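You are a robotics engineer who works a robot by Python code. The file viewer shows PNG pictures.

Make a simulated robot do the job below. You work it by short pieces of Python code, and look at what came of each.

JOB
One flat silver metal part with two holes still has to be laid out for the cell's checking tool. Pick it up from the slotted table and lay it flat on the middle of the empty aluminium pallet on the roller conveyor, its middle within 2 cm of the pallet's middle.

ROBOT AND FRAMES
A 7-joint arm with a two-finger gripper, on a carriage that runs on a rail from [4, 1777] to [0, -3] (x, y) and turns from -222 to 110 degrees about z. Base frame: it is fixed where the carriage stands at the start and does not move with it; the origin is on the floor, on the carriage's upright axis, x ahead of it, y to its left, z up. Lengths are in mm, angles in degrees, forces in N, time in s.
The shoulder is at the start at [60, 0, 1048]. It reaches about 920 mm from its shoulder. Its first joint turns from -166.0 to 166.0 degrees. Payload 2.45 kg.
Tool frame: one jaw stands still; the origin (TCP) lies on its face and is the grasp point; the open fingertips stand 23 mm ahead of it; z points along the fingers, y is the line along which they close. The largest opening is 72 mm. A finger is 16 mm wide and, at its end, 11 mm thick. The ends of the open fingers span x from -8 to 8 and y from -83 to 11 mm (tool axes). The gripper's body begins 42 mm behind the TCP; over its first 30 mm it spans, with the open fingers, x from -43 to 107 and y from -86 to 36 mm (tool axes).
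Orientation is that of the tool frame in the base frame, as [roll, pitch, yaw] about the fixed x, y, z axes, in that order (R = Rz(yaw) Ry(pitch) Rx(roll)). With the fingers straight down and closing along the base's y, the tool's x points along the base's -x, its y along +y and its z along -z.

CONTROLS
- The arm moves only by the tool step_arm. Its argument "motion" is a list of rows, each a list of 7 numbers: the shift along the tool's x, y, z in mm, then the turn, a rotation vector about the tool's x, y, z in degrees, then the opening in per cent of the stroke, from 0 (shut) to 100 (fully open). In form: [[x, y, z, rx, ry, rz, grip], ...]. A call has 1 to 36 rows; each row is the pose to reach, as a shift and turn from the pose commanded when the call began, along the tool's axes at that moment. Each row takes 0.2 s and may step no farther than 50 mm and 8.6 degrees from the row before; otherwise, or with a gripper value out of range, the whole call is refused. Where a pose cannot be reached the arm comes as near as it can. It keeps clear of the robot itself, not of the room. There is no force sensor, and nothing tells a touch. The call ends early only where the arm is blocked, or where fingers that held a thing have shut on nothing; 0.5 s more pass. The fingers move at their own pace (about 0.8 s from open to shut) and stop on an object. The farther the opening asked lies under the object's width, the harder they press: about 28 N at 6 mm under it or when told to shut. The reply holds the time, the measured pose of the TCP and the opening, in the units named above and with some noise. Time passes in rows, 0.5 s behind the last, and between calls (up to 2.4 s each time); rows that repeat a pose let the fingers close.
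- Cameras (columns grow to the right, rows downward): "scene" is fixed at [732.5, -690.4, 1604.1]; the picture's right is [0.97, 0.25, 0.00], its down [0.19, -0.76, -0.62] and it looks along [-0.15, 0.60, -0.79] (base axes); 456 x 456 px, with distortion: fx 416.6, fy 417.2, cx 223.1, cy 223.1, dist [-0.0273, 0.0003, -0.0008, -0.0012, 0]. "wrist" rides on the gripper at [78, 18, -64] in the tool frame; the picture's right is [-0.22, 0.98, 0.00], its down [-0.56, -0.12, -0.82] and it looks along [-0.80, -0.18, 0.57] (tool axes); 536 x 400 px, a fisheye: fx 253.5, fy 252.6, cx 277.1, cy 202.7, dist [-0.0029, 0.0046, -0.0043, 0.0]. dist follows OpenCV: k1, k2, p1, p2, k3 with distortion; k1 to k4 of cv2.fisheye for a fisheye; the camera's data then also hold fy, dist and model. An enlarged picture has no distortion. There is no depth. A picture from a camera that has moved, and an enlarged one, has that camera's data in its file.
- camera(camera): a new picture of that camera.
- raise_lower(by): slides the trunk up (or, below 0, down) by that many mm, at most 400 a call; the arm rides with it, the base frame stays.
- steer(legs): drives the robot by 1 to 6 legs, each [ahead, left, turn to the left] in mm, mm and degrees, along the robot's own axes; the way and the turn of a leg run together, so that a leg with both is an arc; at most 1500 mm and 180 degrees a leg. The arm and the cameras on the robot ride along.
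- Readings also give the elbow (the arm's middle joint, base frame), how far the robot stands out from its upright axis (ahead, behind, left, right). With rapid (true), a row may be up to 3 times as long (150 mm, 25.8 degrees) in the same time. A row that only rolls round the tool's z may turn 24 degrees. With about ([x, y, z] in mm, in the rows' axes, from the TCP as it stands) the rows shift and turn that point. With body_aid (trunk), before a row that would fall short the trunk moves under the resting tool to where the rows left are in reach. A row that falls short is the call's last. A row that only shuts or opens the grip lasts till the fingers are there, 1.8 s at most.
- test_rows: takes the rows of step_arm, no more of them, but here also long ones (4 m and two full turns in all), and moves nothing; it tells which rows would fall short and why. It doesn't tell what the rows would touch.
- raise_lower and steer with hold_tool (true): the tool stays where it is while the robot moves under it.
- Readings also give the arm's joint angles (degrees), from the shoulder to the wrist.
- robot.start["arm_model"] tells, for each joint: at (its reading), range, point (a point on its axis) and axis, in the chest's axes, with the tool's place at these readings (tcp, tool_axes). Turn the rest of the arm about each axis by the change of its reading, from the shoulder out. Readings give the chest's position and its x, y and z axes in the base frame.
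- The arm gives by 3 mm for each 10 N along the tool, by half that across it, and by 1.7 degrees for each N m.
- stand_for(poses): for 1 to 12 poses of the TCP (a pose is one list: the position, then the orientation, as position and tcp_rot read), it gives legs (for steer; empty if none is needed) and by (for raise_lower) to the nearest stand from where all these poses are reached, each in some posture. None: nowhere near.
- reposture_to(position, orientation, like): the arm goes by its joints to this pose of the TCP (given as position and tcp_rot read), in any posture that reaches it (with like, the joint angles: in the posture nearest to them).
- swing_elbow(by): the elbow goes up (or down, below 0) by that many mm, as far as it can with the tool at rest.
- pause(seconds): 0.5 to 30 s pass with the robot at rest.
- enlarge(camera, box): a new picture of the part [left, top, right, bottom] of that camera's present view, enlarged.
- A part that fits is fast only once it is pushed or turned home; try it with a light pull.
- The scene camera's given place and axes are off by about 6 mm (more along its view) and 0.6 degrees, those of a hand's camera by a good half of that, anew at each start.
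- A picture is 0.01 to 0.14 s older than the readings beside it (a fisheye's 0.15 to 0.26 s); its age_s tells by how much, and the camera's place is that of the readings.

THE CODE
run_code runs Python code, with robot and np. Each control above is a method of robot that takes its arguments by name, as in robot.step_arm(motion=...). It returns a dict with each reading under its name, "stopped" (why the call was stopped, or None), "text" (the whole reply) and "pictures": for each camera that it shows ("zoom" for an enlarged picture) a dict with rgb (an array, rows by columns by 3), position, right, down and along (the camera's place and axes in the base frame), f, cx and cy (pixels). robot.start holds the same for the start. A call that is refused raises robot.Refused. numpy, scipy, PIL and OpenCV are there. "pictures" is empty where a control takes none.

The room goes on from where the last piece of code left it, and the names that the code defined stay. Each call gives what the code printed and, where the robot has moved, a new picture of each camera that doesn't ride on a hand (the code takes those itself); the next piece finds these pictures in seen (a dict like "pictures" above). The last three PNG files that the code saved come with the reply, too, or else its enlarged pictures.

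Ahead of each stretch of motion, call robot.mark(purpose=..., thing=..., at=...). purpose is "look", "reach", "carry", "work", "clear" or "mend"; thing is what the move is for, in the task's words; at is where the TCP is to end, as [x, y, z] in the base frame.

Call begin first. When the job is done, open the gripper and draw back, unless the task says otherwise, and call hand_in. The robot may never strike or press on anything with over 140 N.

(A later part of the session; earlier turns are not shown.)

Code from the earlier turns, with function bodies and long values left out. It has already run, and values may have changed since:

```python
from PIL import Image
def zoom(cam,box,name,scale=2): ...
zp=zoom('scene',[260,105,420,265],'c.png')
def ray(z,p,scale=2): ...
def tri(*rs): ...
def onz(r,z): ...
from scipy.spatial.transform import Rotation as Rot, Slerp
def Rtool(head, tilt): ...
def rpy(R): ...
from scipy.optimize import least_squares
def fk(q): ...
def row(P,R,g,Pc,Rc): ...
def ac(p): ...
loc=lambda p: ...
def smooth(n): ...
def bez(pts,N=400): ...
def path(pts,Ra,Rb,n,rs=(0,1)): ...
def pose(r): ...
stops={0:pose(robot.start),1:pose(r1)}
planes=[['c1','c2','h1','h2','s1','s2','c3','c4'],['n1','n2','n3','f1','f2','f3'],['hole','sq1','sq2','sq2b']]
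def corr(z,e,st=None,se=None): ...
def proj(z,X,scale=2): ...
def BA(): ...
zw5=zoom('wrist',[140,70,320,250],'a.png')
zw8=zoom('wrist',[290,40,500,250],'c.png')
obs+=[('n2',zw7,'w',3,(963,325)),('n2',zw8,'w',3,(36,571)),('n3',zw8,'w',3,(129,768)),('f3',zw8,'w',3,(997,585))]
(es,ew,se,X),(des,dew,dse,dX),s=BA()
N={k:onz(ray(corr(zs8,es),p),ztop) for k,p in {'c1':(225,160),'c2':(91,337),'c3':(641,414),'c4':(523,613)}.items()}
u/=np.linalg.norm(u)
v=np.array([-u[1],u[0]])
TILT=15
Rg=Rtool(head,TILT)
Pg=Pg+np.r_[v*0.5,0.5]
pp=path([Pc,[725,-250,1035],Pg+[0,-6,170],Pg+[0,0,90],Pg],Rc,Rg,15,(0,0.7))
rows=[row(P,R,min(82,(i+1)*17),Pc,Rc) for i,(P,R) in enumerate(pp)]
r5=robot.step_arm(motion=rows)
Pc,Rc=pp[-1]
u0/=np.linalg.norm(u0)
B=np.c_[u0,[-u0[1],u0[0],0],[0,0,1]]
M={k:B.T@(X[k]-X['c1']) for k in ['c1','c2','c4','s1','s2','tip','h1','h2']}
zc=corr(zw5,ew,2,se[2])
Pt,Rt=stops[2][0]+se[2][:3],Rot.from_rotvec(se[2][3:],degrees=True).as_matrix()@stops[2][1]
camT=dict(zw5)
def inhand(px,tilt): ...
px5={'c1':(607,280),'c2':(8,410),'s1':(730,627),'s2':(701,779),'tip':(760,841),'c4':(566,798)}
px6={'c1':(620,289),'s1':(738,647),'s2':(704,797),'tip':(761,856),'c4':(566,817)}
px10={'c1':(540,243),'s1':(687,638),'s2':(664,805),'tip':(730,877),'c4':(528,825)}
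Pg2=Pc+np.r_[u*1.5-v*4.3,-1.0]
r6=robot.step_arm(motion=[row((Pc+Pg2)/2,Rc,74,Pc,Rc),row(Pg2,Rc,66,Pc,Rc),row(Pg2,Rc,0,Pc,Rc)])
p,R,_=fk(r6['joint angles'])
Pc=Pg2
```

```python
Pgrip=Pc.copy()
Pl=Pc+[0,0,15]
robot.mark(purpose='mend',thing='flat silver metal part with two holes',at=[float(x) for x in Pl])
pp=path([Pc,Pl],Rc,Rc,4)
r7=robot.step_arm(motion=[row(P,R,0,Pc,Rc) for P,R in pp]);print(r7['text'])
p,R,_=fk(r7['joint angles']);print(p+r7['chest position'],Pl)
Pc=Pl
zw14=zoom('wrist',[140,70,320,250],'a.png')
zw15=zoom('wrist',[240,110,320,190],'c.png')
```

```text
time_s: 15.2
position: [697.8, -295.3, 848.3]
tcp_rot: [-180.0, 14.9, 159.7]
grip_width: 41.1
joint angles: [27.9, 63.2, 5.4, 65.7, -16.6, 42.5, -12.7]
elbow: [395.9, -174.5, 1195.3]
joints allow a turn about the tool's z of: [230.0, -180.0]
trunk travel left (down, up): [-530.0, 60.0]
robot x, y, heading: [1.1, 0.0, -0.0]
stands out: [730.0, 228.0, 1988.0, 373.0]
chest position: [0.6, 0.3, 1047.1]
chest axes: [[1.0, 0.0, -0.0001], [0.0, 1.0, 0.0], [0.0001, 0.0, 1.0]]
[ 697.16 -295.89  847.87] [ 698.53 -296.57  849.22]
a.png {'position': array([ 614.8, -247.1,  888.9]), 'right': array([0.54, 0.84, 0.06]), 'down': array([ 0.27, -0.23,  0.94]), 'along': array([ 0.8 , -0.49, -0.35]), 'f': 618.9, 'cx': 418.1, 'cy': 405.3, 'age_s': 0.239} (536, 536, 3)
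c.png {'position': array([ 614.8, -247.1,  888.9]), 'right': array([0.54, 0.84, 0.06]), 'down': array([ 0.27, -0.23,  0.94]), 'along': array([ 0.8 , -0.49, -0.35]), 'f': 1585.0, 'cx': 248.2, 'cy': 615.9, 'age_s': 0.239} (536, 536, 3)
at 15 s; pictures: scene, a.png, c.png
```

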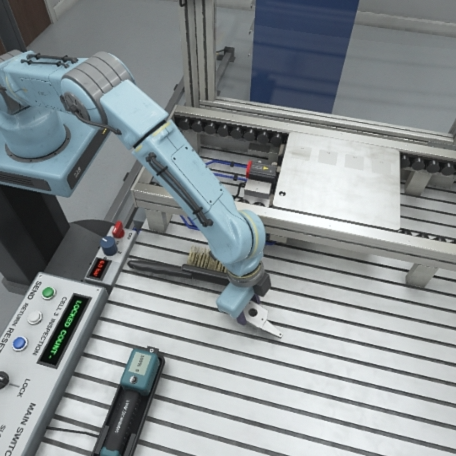

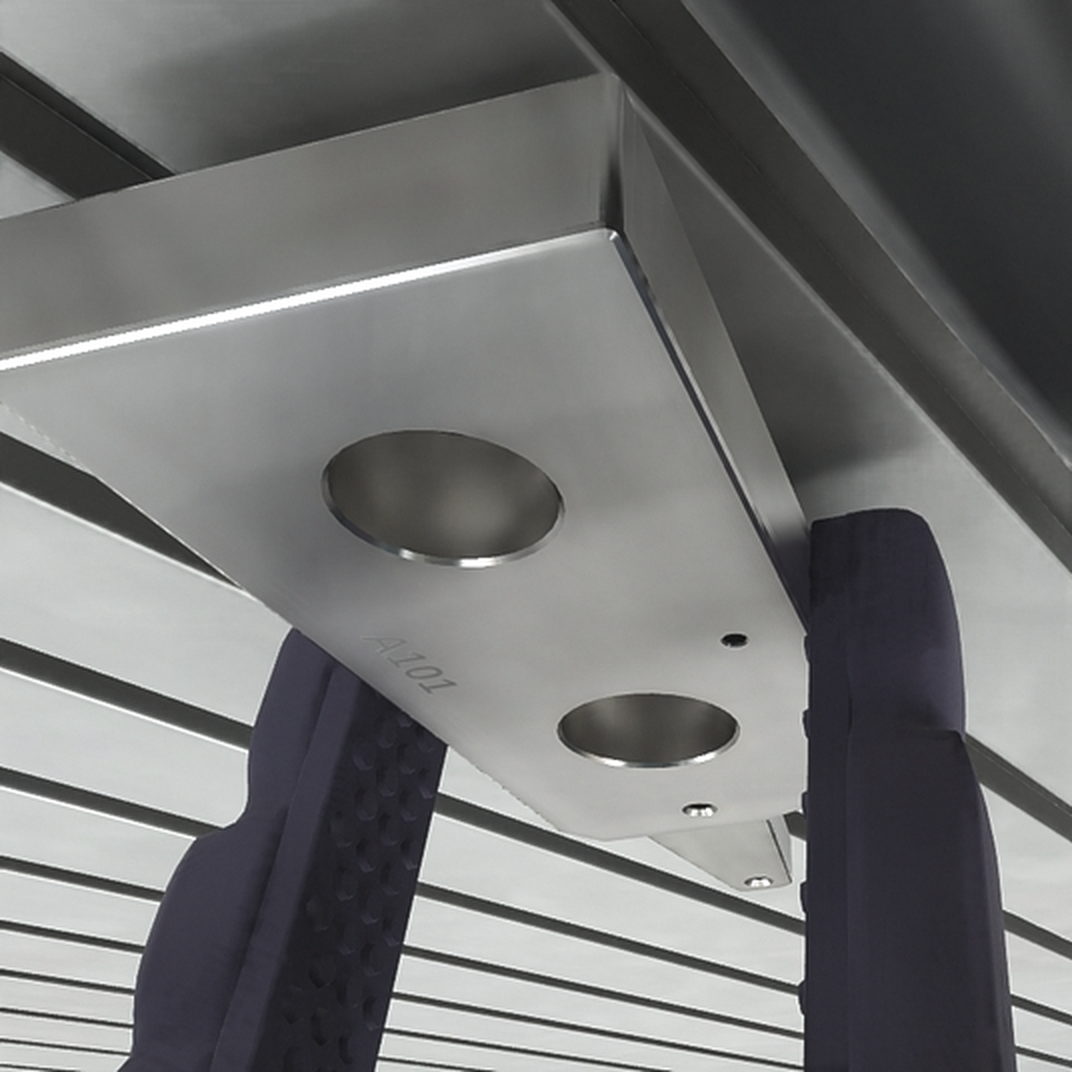

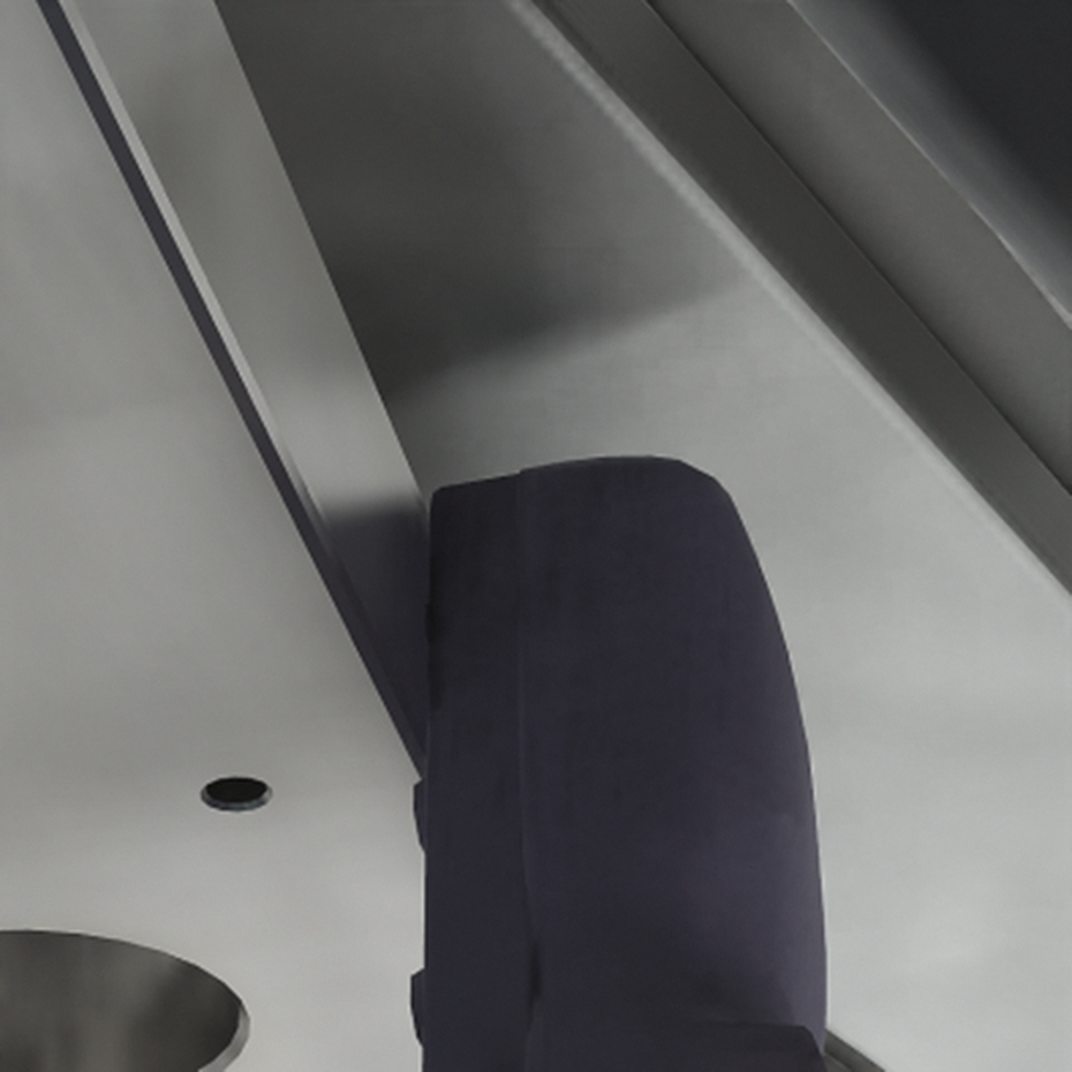

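```python
zpal=np.mean([X[n][2] for n in planes[2]])
cs=np.array([onz(ray(corr(zp,es),p),zpal) for p in [(165,157),(794,258),(795,712),(68,571)]]);mid=cs.mean(0);print(mid)
Rp=Rtool(0,TILT)
Pplace=np.array([mid[0]-11+1.2,mid[1]+21,Pgrip[2]+(zpal-808.3)]);Pover=Pplace+[0,0,14]
pp=path([Pc,Pc+[0,-3,130],[712,-285,1060],[775,-110,1030],Pover+[-3,0,42],Pover],Rc,Rp,26,(0.15,0.92))
rows=[row(P,R,0,Pc,Rc) for P,R in pp]
partT=[Rc.T@(np.r_[N['c1'][:2]+u*a+v*b,808.3]-Pgrip) for a,b in [(0,0),(0,-41),(85,0),(134,-27)]]+[np.array([107,36,-42]),np.array([-43,36,-42])]
for P,R in pp:
    Y=np.array([P+R@t for t in partT])
    cl=np.hypot(np.maximum(-170-Y[:,1],0),np.maximum(Y[:,2]-948.5,0)).min()
    print(P,round(cl),round(np.linalg.norm(P-181.6*R[:,2]-[60,0,1047])))
print(np.linalg.norm(np.diff(np.array(rows)[:,:3],axis=0),axis=1).max())
print(robot.test_rows(motion=rows+[row(Pplace,Rp,0,Pc,Rc)])['text'])
```

```text
[823.33 -12.88 948.11]
[ 698.53 -296.6   850.89] 53 658
[ 698.55 -296.7   855.88] 53 657
[ 698.61 -296.8   864.11] 53 657
[ 698.79 -296.79  875.47] 53 658
[ 699.21 -296.41  889.78] 53 658
[ 700.06 -295.25  906.79] 52 659
[ 701.62 -292.58  926.1 ] 50 661
[ 704.34 -287.25  947.04] 48 663
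[ 708.71 -277.76  968.25] 51 666
[ 715.04 -262.98  987.62] 59 669
[ 723.04 -243.21 1003.12] 67 672
[ 732.03 -220.06 1014.18] 55 676
[ 741.42 -195.11 1021.38] 49 679
[ 750.83 -169.49 1025.6 ] 51 682
[ 760.02 -143.94 1027.57] 53 686
[ 768.84 -119.03 1027.82] 53 690
[ 777.15  -95.22 1026.75] 52 694
[ 784.84  -72.92 1024.61] 50 699
[ 791.83  -52.51 1021.57] 47 703
[ 798.03  -34.35 1017.72] 43 707
[ 803.34  -18.82 1013.04] 39 711
[ 807.67   -6.37 1007.49] 33 714
[ 810.85    2.39 1001.06] 27 716
[812.7    6.88 994.47] 20 716
[813.39   8.04 989.69] 15 716
[813.53   8.12 988.03] 14 716
27.620104710550724
every row is in reach
at 15 s; pictures: scene
```

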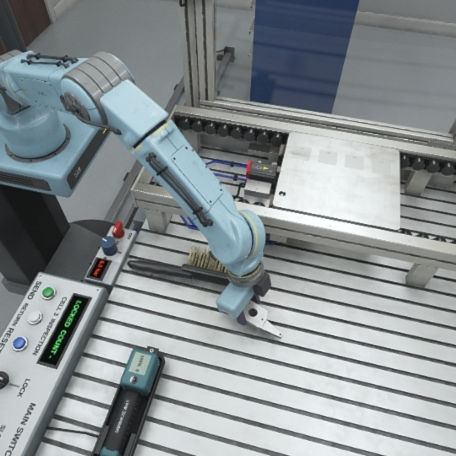

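```python
robot.mark(purpose='carry',thing='flat silver metal part with two holes',at=[float(x) for x in Pplace])
r8=robot.step_arm(motion=rows);print(r8['text'],r8['stopped'])
p,R,_=fk(r8['joint angles']);print(p+r8['chest position'],Pover)
Pc,Rc=pp[-1]
zw16=zoom('wrist',[140,70,320,250],'a.png')
zs14=zoom('scene',[260,105,420,265],'b.png')
zw17=zoom('wrist',[290,40,500,250],'c.png')
```

```text
time_s: 20.5
position: [813.0, 9.5, 988.0]
tcp_rot: [179.7, 15.0, 179.9]
grip_width: 41.1
joint angles: [1.0, 63.6, 5.6, 38.5, -26.3, 74.2, -17.9]
elbow: [444.4, -2.6, 1197.2]
joints allow a turn about the tool's z of: [210.0, -160.0]
trunk travel left (down, up): [-530.0, 60.0]
robot x, y, heading: [1.1, 0.0, -0.0]
stands out: [842.0, 228.0, 1988.0, 219.0]
chest position: [0.6, 0.3, 1047.1]
chest axes: [[1.0, 0.0, -0.0001], [0.0, 1.0, 0.0], [0.0001, 0.0, 1.0]] None
[813.21   9.31 988.35] [813.53   8.12 988.03]
a.png {'position': array([ 719.7,   26.2, 1029. ]), 'right': array([0.21, 0.98, 0.06]), 'down': array([ 0.33, -0.13,  0.94]), 'along': array([ 0.92, -0.18, -0.35]), 'f': 618.9, 'cx': 418.1, 'cy': 405.3, 'age_s': 0.229} (536, 536, 3)
b.png {'position': array([ 732.5, -690.4, 1604.1]), 'right': array([0.97, 0.25, 0.  ]), 'down': array([ 0.19, -0.76, -0.62]), 'along': array([-0.15,  0.6 , -0.79]), 'f': 1173.3, 'cx': -104.1, 'cy': 335.8, 'age_s': 0.111} (456, 456, 3)
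c.png {'position': array([ 719.7,   26.2, 1029. ]), 'right': array([0.21, 0.98, 0.06]), 'down': array([ 0.33, -0.13,  0.94]), 'along': array([ 0.92, -0.18, -0.35]), 'f': 354.3, 'cx': -18.4, 'cy': 424.2, 'age_s': 0.229} (536, 536, 3)
at 21 s; pictures: scene, a.png, b.png, c.png
```

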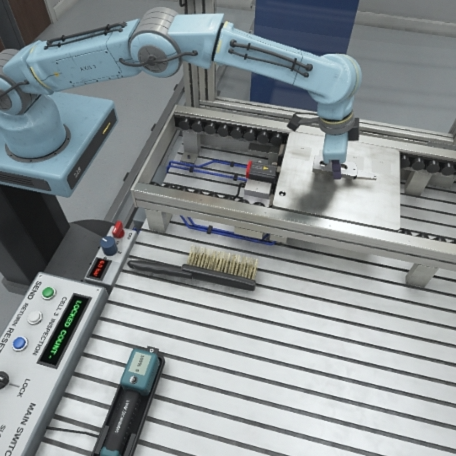

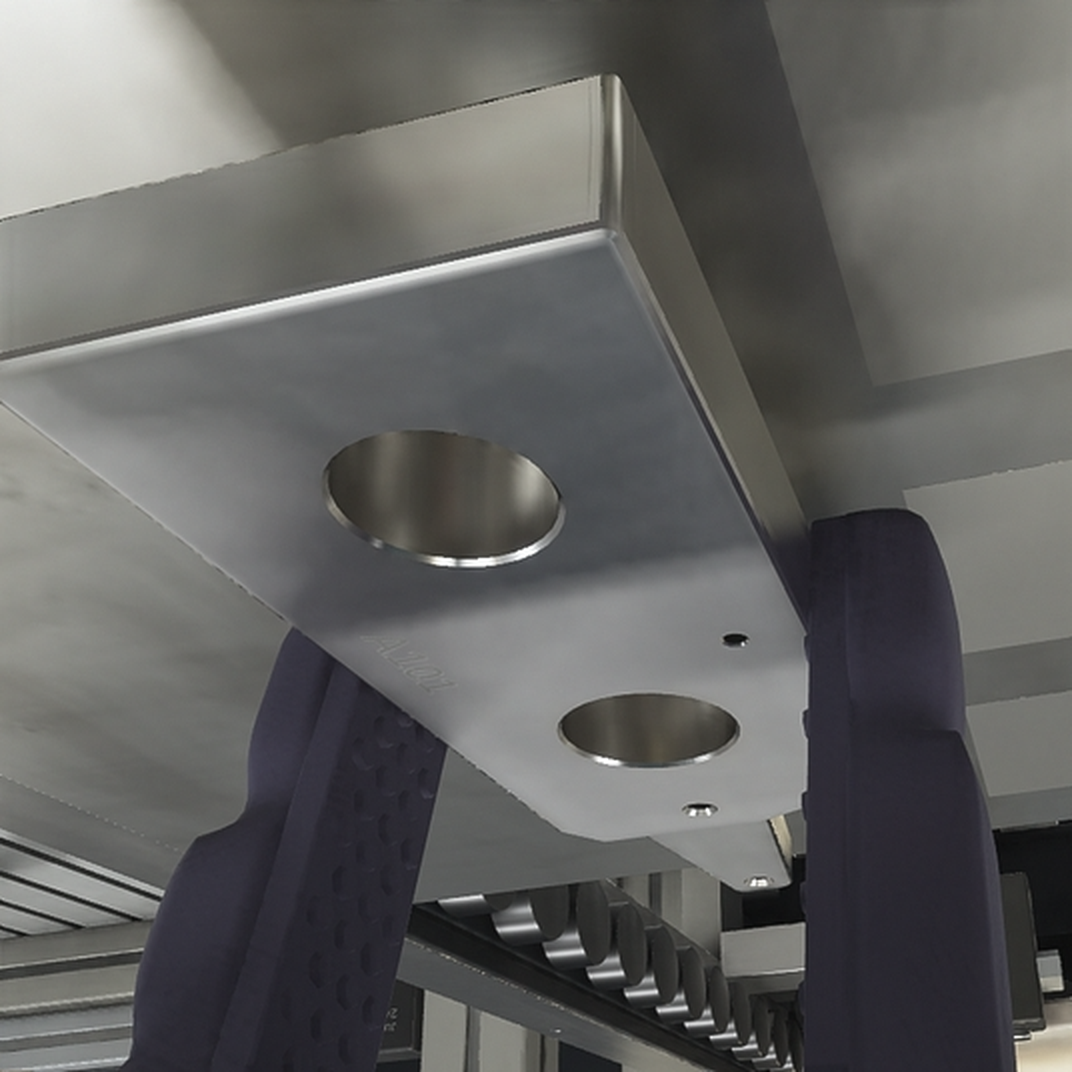

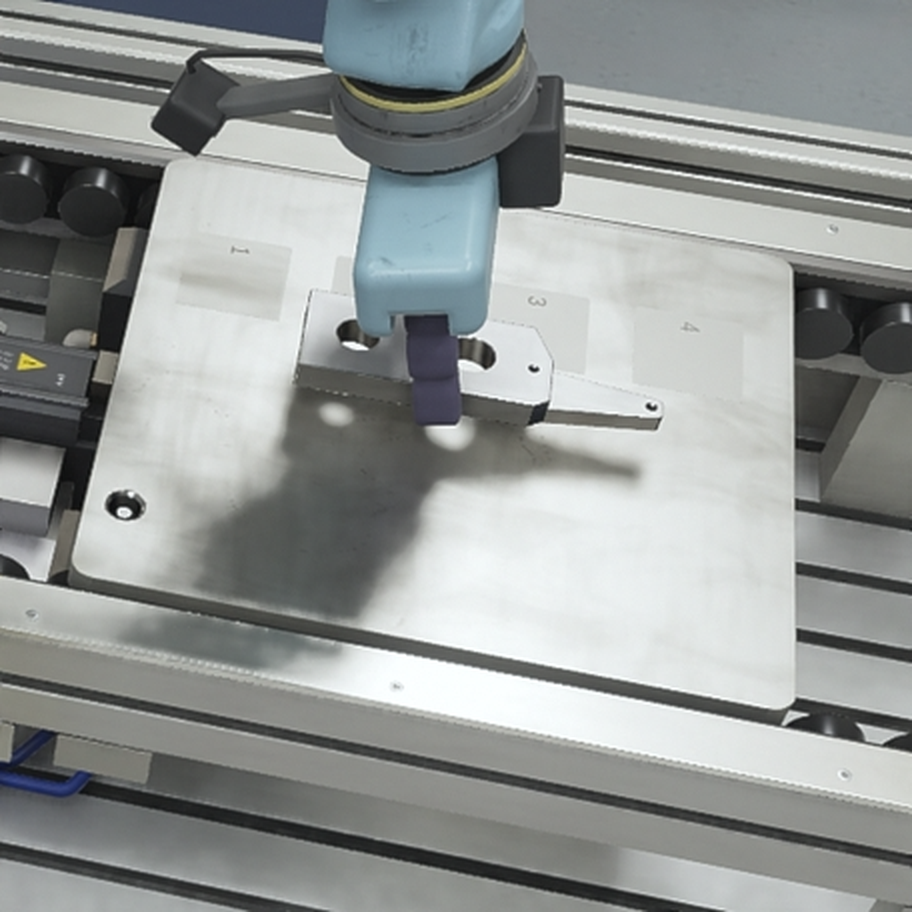

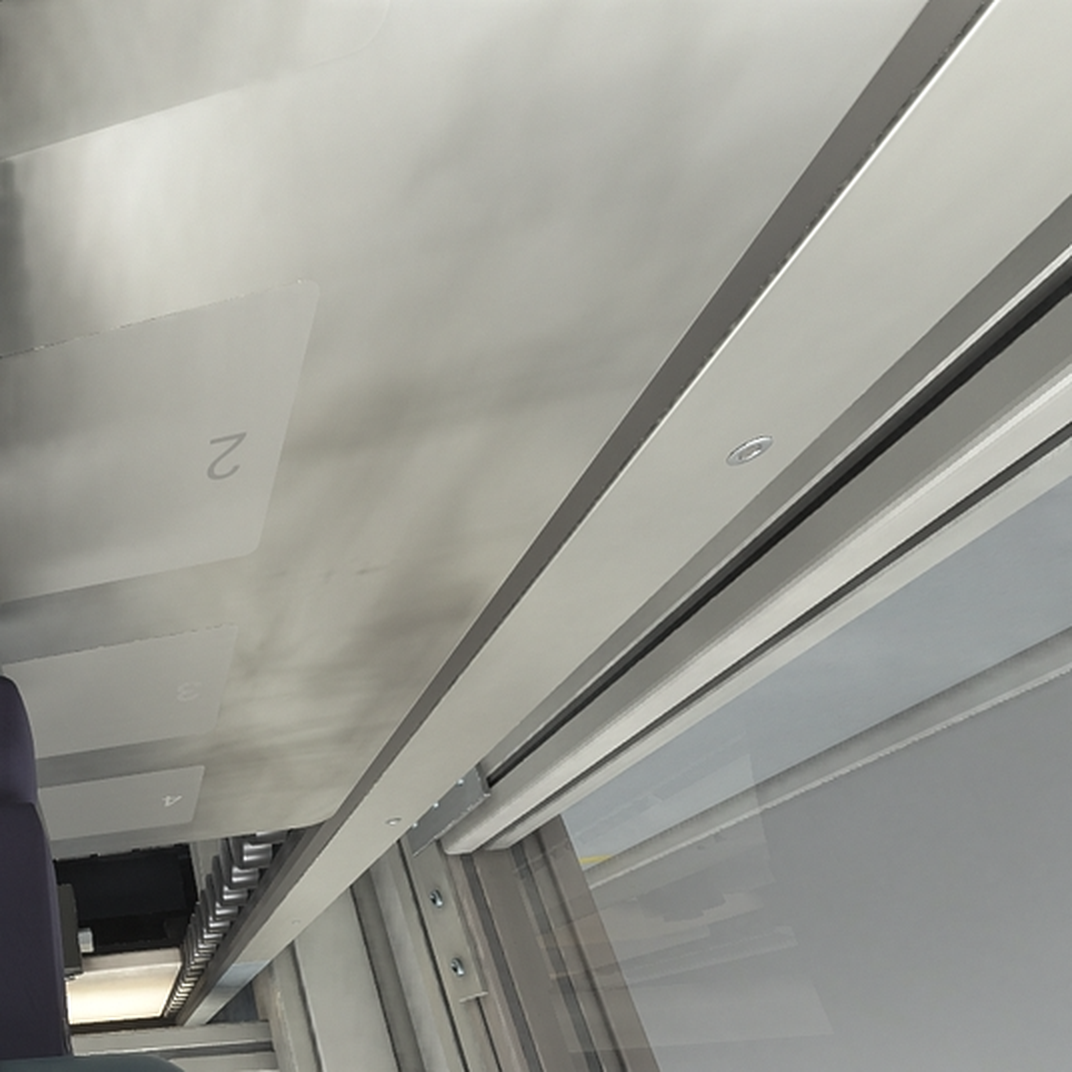

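```python
stops[4]=pose(r8)
obs+=[('f2',zw17,'w',4,(750,450)),('f3',zw17,'w',4,(393,821)),('sq2b',zw17,'w',4,(322,277)),('sq2c',zp,'s',0,(431,347)),('sq2c',zw16,'w',4,(873,386)),('sq3',zp,'s',0,(478,356)),('sq3',zw16,'w',4,(903,490)),('sq2c',zw8,'w',3,(900,301)),('sq3',zw8,'w',3,(830,382)),
 ('Hs2',zs14,'s',4,(533,368)),('Hs2',zw16,'w',4,(700,810)),('Htip',zs14,'s',4,(652,406)),('Htip',zw16,'w',4,(759,882)),('Hc1',zs14,'s',4,(311,290)),('Hc1',zw16,'w',4,(613,234))]
planes[2]+=['sq2c','sq3']
(es,ew,se,X),(des,dew,dse,dX),s=BA()
print(s.cost,es,ew,se,sep='\n')
for n in ['Hc1','Hs2','Htip','hole','sq2','sq2c','sq3','f2','s2','c2b']: print(n,X[n])
zpal=np.mean([X[n][2] for n in planes[2]])
cs=np.array([onz(ray(corr(zp,es),p),zpal) for p in [(165,157),(794,258),(795,712),(68,571)]]);mid=cs.mean(0);print(mid)
print('part middle',X['Hs2'][:2]+[-25.7,1.5],'gap',X['Hs2'][2]-12.1-zpal,X['Hc1'][2]-12-zpal)
```

```text
83.27002222833933
[ 3.71  4.04  2.41 -0.28 -0.15 -0.2 ]
[ 1.97 -2.31 -5.35  0.01 -0.01 -0.05]
[[-0.5  -0.16 -0.05  0.01  0.13 -0.03]
 [ 0.58  0.29 -0.1   0.03 -0.01  0.08]
 [-0.39  0.39  0.55 -0.03 -0.05  0.  ]
 [ 0.36 -1.88 -0.58 -0.19 -0.   -0.09]
 [-0.03  0.15  0.19  0.07 -0.03  0.01]]
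Hc1 [764.09   9.52 974.87]
Hs2 [848.71 -13.13 975.82]
Htip [893.36 -17.96 971.46]
hole [710.87 -95.18 948.32]
sq2 [772.44  17.47 948.26]
sq2c [812.9   17.   948.39]
sq3 [831.12  17.02 948.23]
f2 [816.37 132.51 944.29]
s2 [ 684.   -405.16  820.62]
c2b [ 600.54 -378.54  808.32]
[823.63 -13.6  948.27]
part middle [823.01 -11.63] gap 15.452974267046557 14.601417688484503
at 21 s; pictures: none, as the robot has not moved
```

```python
Pplace=Pc+[0.6,-1.8,-15.6]
pp=path([Pc,Pplace+[0,0,7],Pplace],Rc,Rc,5)
robot.mark(purpose='carry',thing='flat silver metal part with two holes',at=[float(x) for x in Pplace])
r9=robot.step_arm(motion=[row(P,R,0,Pc,Rc) for P,R in pp]);print(r9['text'],r9['stopped'])
p,R,_=fk(r9['joint angles']);print(p+r9['chest position'],Pplace)
Pc,Rc=pp[-1]
zw18=zoom('wrist',[140,70,320,250],'a.png')
zs15=zoom('scene',[300,135,385,220],'b.png')
```

```text
time_s: 21.8
position: [813.5, 7.0, 974.3]
tcp_rot: [180.0, 14.9, -179.9]
grip_width: 41.1
joint angles: [1.1, 64.3, 5.6, 39.4, -26.0, 72.5, -17.4]
elbow: [441.1, -5.0, 1188.1]
joints allow a turn about the tool's z of: [210.0, -160.0]
trunk travel left (down, up): [-530.0, 60.0]
robot x, y, heading: [1.1, 0.0, -0.0]
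stands out: [842.0, 228.0, 1988.0, 219.0]
chest position: [0.3, 0.3, 1047.2]
chest axes: [[1.0, 0.0, 0.0002], [0.0, 1.0, 0.0], [-0.0002, 0.0, 1.0]] None
[813.08   7.87 974.58] [814.13   6.32 972.43]
a.png {'position': array([ 719.9,   23.5, 1015.2]), 'right': array([0.21, 0.98, 0.06]), 'down': array([ 0.33, -0.12,  0.94]), 'along': array([ 0.92, -0.18, -0.35]), 'f': 618.9, 'cx': 418.1, 'cy': 405.3, 'age_s': 0.231} (536, 536, 3)
b.png {'position': array([ 732.5, -690.4, 1604.1]), 'right': array([0.97, 0.25, 0.  ]), 'down': array([ 0.19, -0.76, -0.62]), 'along': array([-0.15,  0.6 , -0.79]), 'f': 2208.3, 'cx': -408.2, 'cy': 470.4, 'age_s': 0.113} (456, 456, 3)
at 22 s; pictures: scene, a.png, b.png
```

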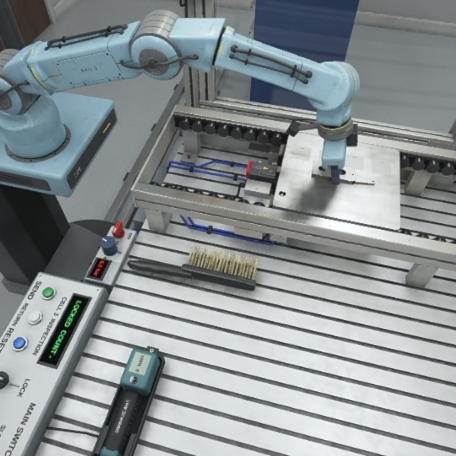

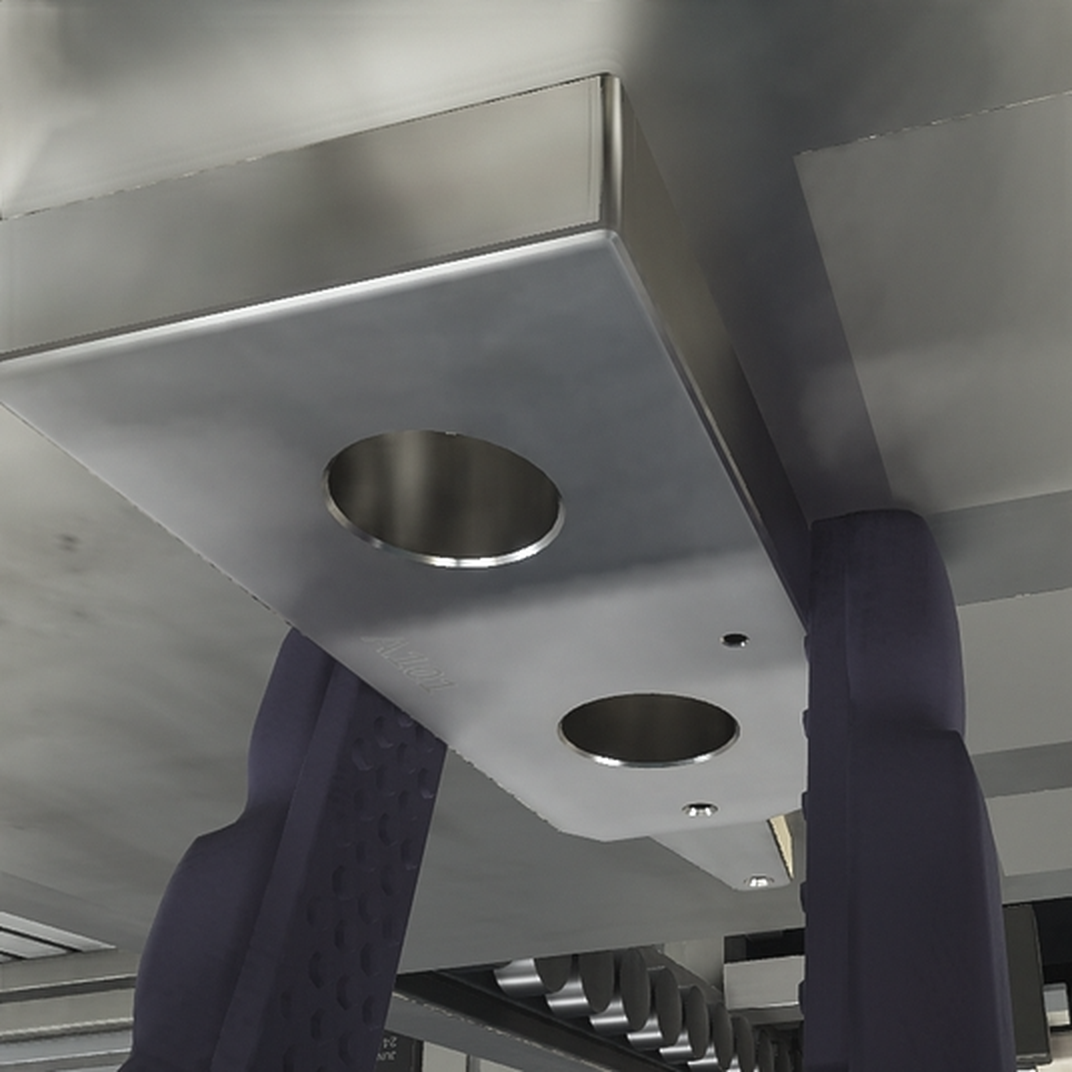

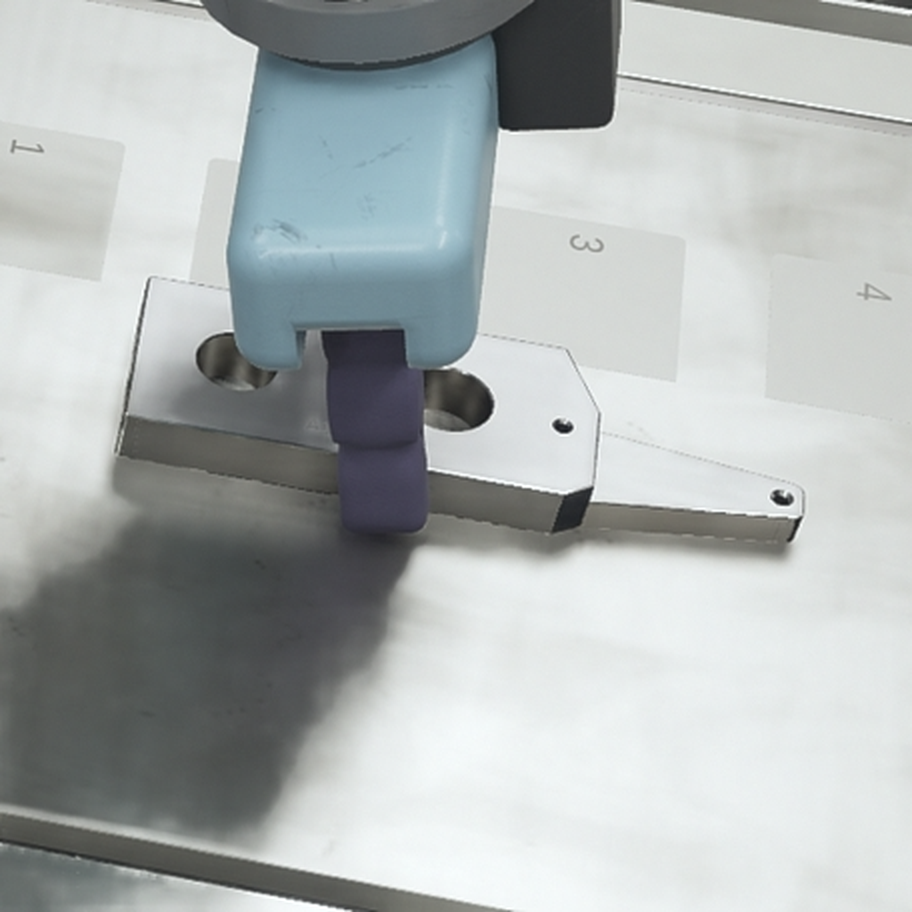

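```python
Pa=Pc+[0,2.5,1.5];Pend=np.array([725,10,1110.])
pp=path([Pa,Pa+[-8,1.5,70],Pend],Rc,Rc,9)
rows=[row(Pc+[0,0,1],Rc,75,Pc,Rc),row(Pc+[0,0.5,1.5],Rc,90,Pc,Rc),row(Pc+[0,1.2,1.5],Rc,100,Pc,Rc),row(Pa,Rc,100,Pc,Rc)]+[row(P,R,100,Pc,Rc) for P,R in pp]
rows=[row(Pc,Rc,72,Pc,Rc),row(Pa,Rc,100,Pc,Rc)]+rows[4:]
t=robot.test_rows(motion=rows)['text'];print(t)
assert 'every row' in t
robot.mark(purpose='clear',thing='flat silver metal part with two holes',at=[float(x) for x in Pend])
r10=robot.step_arm(motion=rows);print(r10['text'],r10['stopped'])
zs16=zoom('scene',[260,105,420,265],'a.png')
zs17=zoom('scene',[70,200,270,400],'b.png')
w5=robot.camera(camera='wrist')['pictures']['wrist']
Image.fromarray(w5['rgb']).resize((1072,800),Image.LANCZOS).save('w.png')
```

```text
every row is in reach
time_s: 24.6
position: [724.5, 9.8, 1111.1]
tcp_rot: [180.0, 14.9, -179.9]
grip_width: 72.0
joint angles: [3.3, 41.0, 8.4, 63.8, -26.7, 71.4, -14.8]
elbow: [355.5, -11.9, 1329.8]
joints allow a turn about the tool's z of: [270.0, -170.0]
trunk travel left (down, up): [-530.0, 60.0]
robot x, y, heading: [1.1, 0.0, -0.0]
stands out: [753.0, 228.0, 1988.0, 218.0]
chest position: [0.3, 0.4, 1047.4]
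chest axes: [[1.0, 0.0, 0.0002], [0.0, 1.0, 0.0], [-0.0002, 0.0, 1.0]] None
a.png {'position': array([ 732.5, -690.4, 1604.1]), 'right': array([0.97, 0.25, 0.  ]), 'down': array([ 0.19, -0.76, -0.62]), 'along': array([-0.15,  0.6 , -0.79]), 'f': 1173.3, 'cx': -104.1, 'cy': 335.8, 'age_s': 0.117} (456, 456, 3)
b.png {'position': array([ 732.5, -690.4, 1604.1]), 'right': array([0.97, 0.25, 0.  ]), 'down': array([ 0.19, -0.76, -0.62]), 'along': array([-0.15,  0.6 , -0.79]), 'f': 942.6, 'cx': 348.8, 'cy': 52.3, 'age_s': 0.117} (456, 456, 3)
at 25 s; pictures: scene, a.png, b.png, w.png
```

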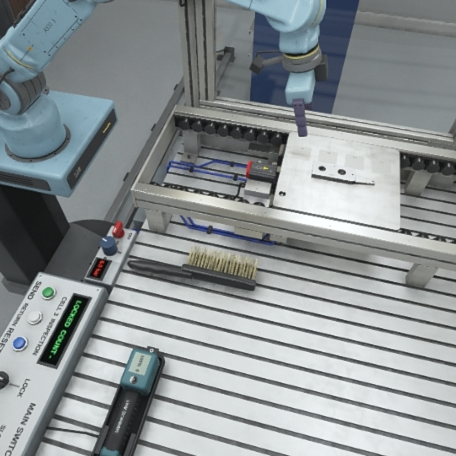

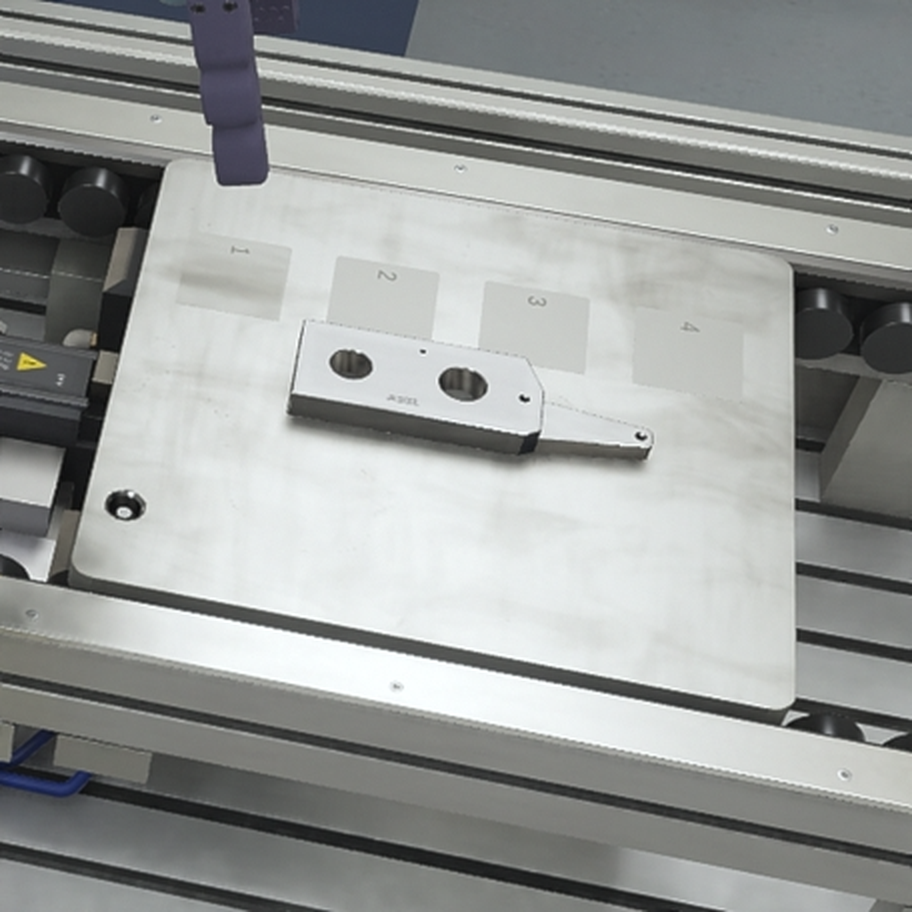

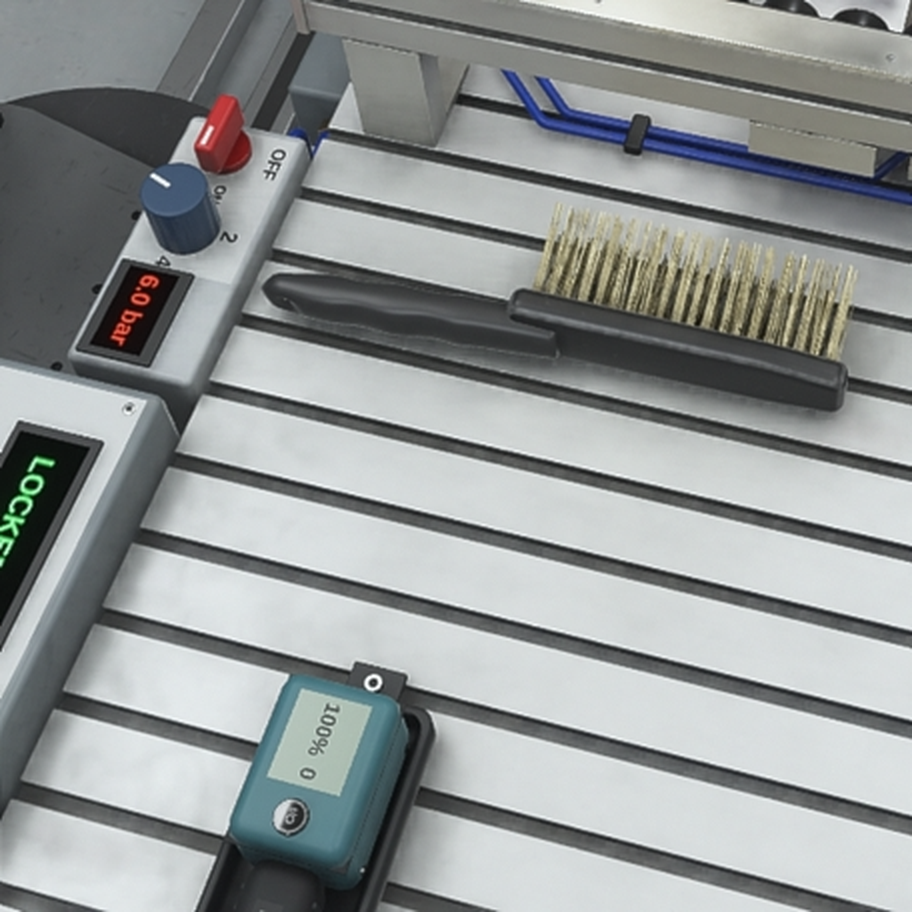

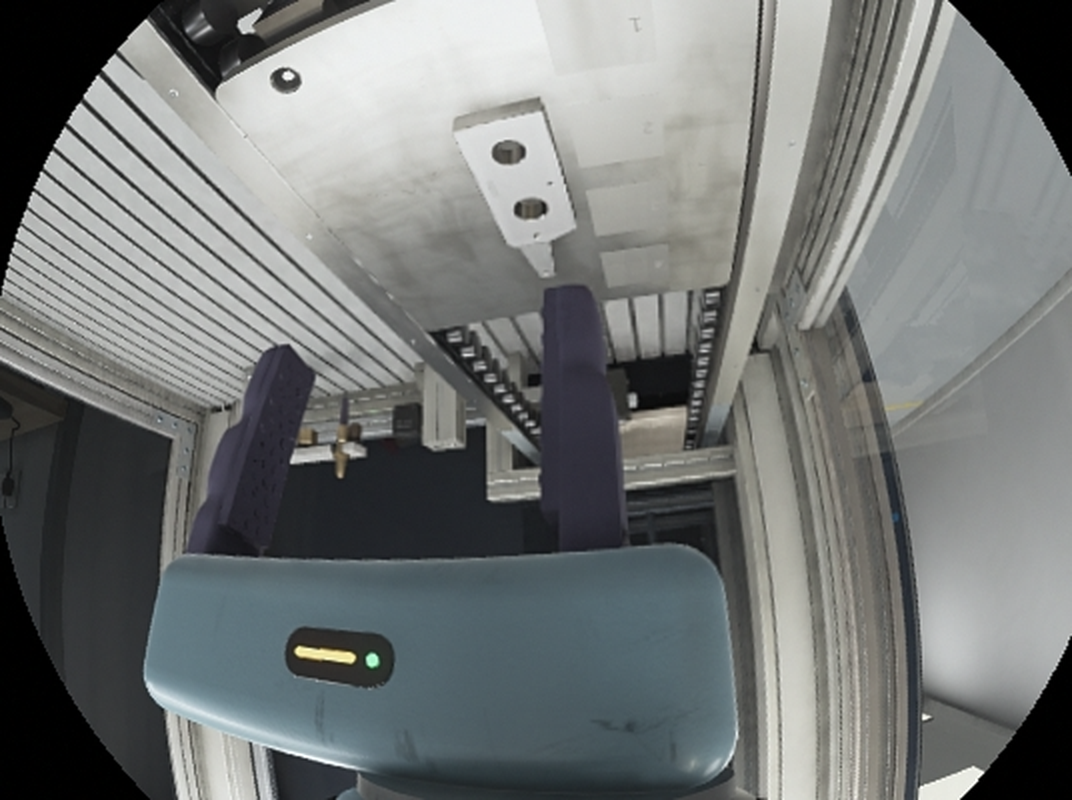

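```python
c=corr(zs16,es)
a=onz(ray(c,(303,320)),zpal+12);b=onz(ray(c,(291,394)),zpal+12);t=onz(ray(c,(653,438)),zpal+8)
e=(a+b)/2
print('outline middle offset',np.array([(e[0]+t[0])/2,e[1]])-mid[:2],'balance point offset',e[:2]+[53,-1]-mid[:2],'length',t[0]-e[0])
```

```text
outline middle offset [ 6.67 -0.31] balance point offset [-7.85 -1.31] length 135.04140670356435
at 25 s; pictures: none, as the robot has not moved
```

Request:
hand_in()

```text
Handed in.
```

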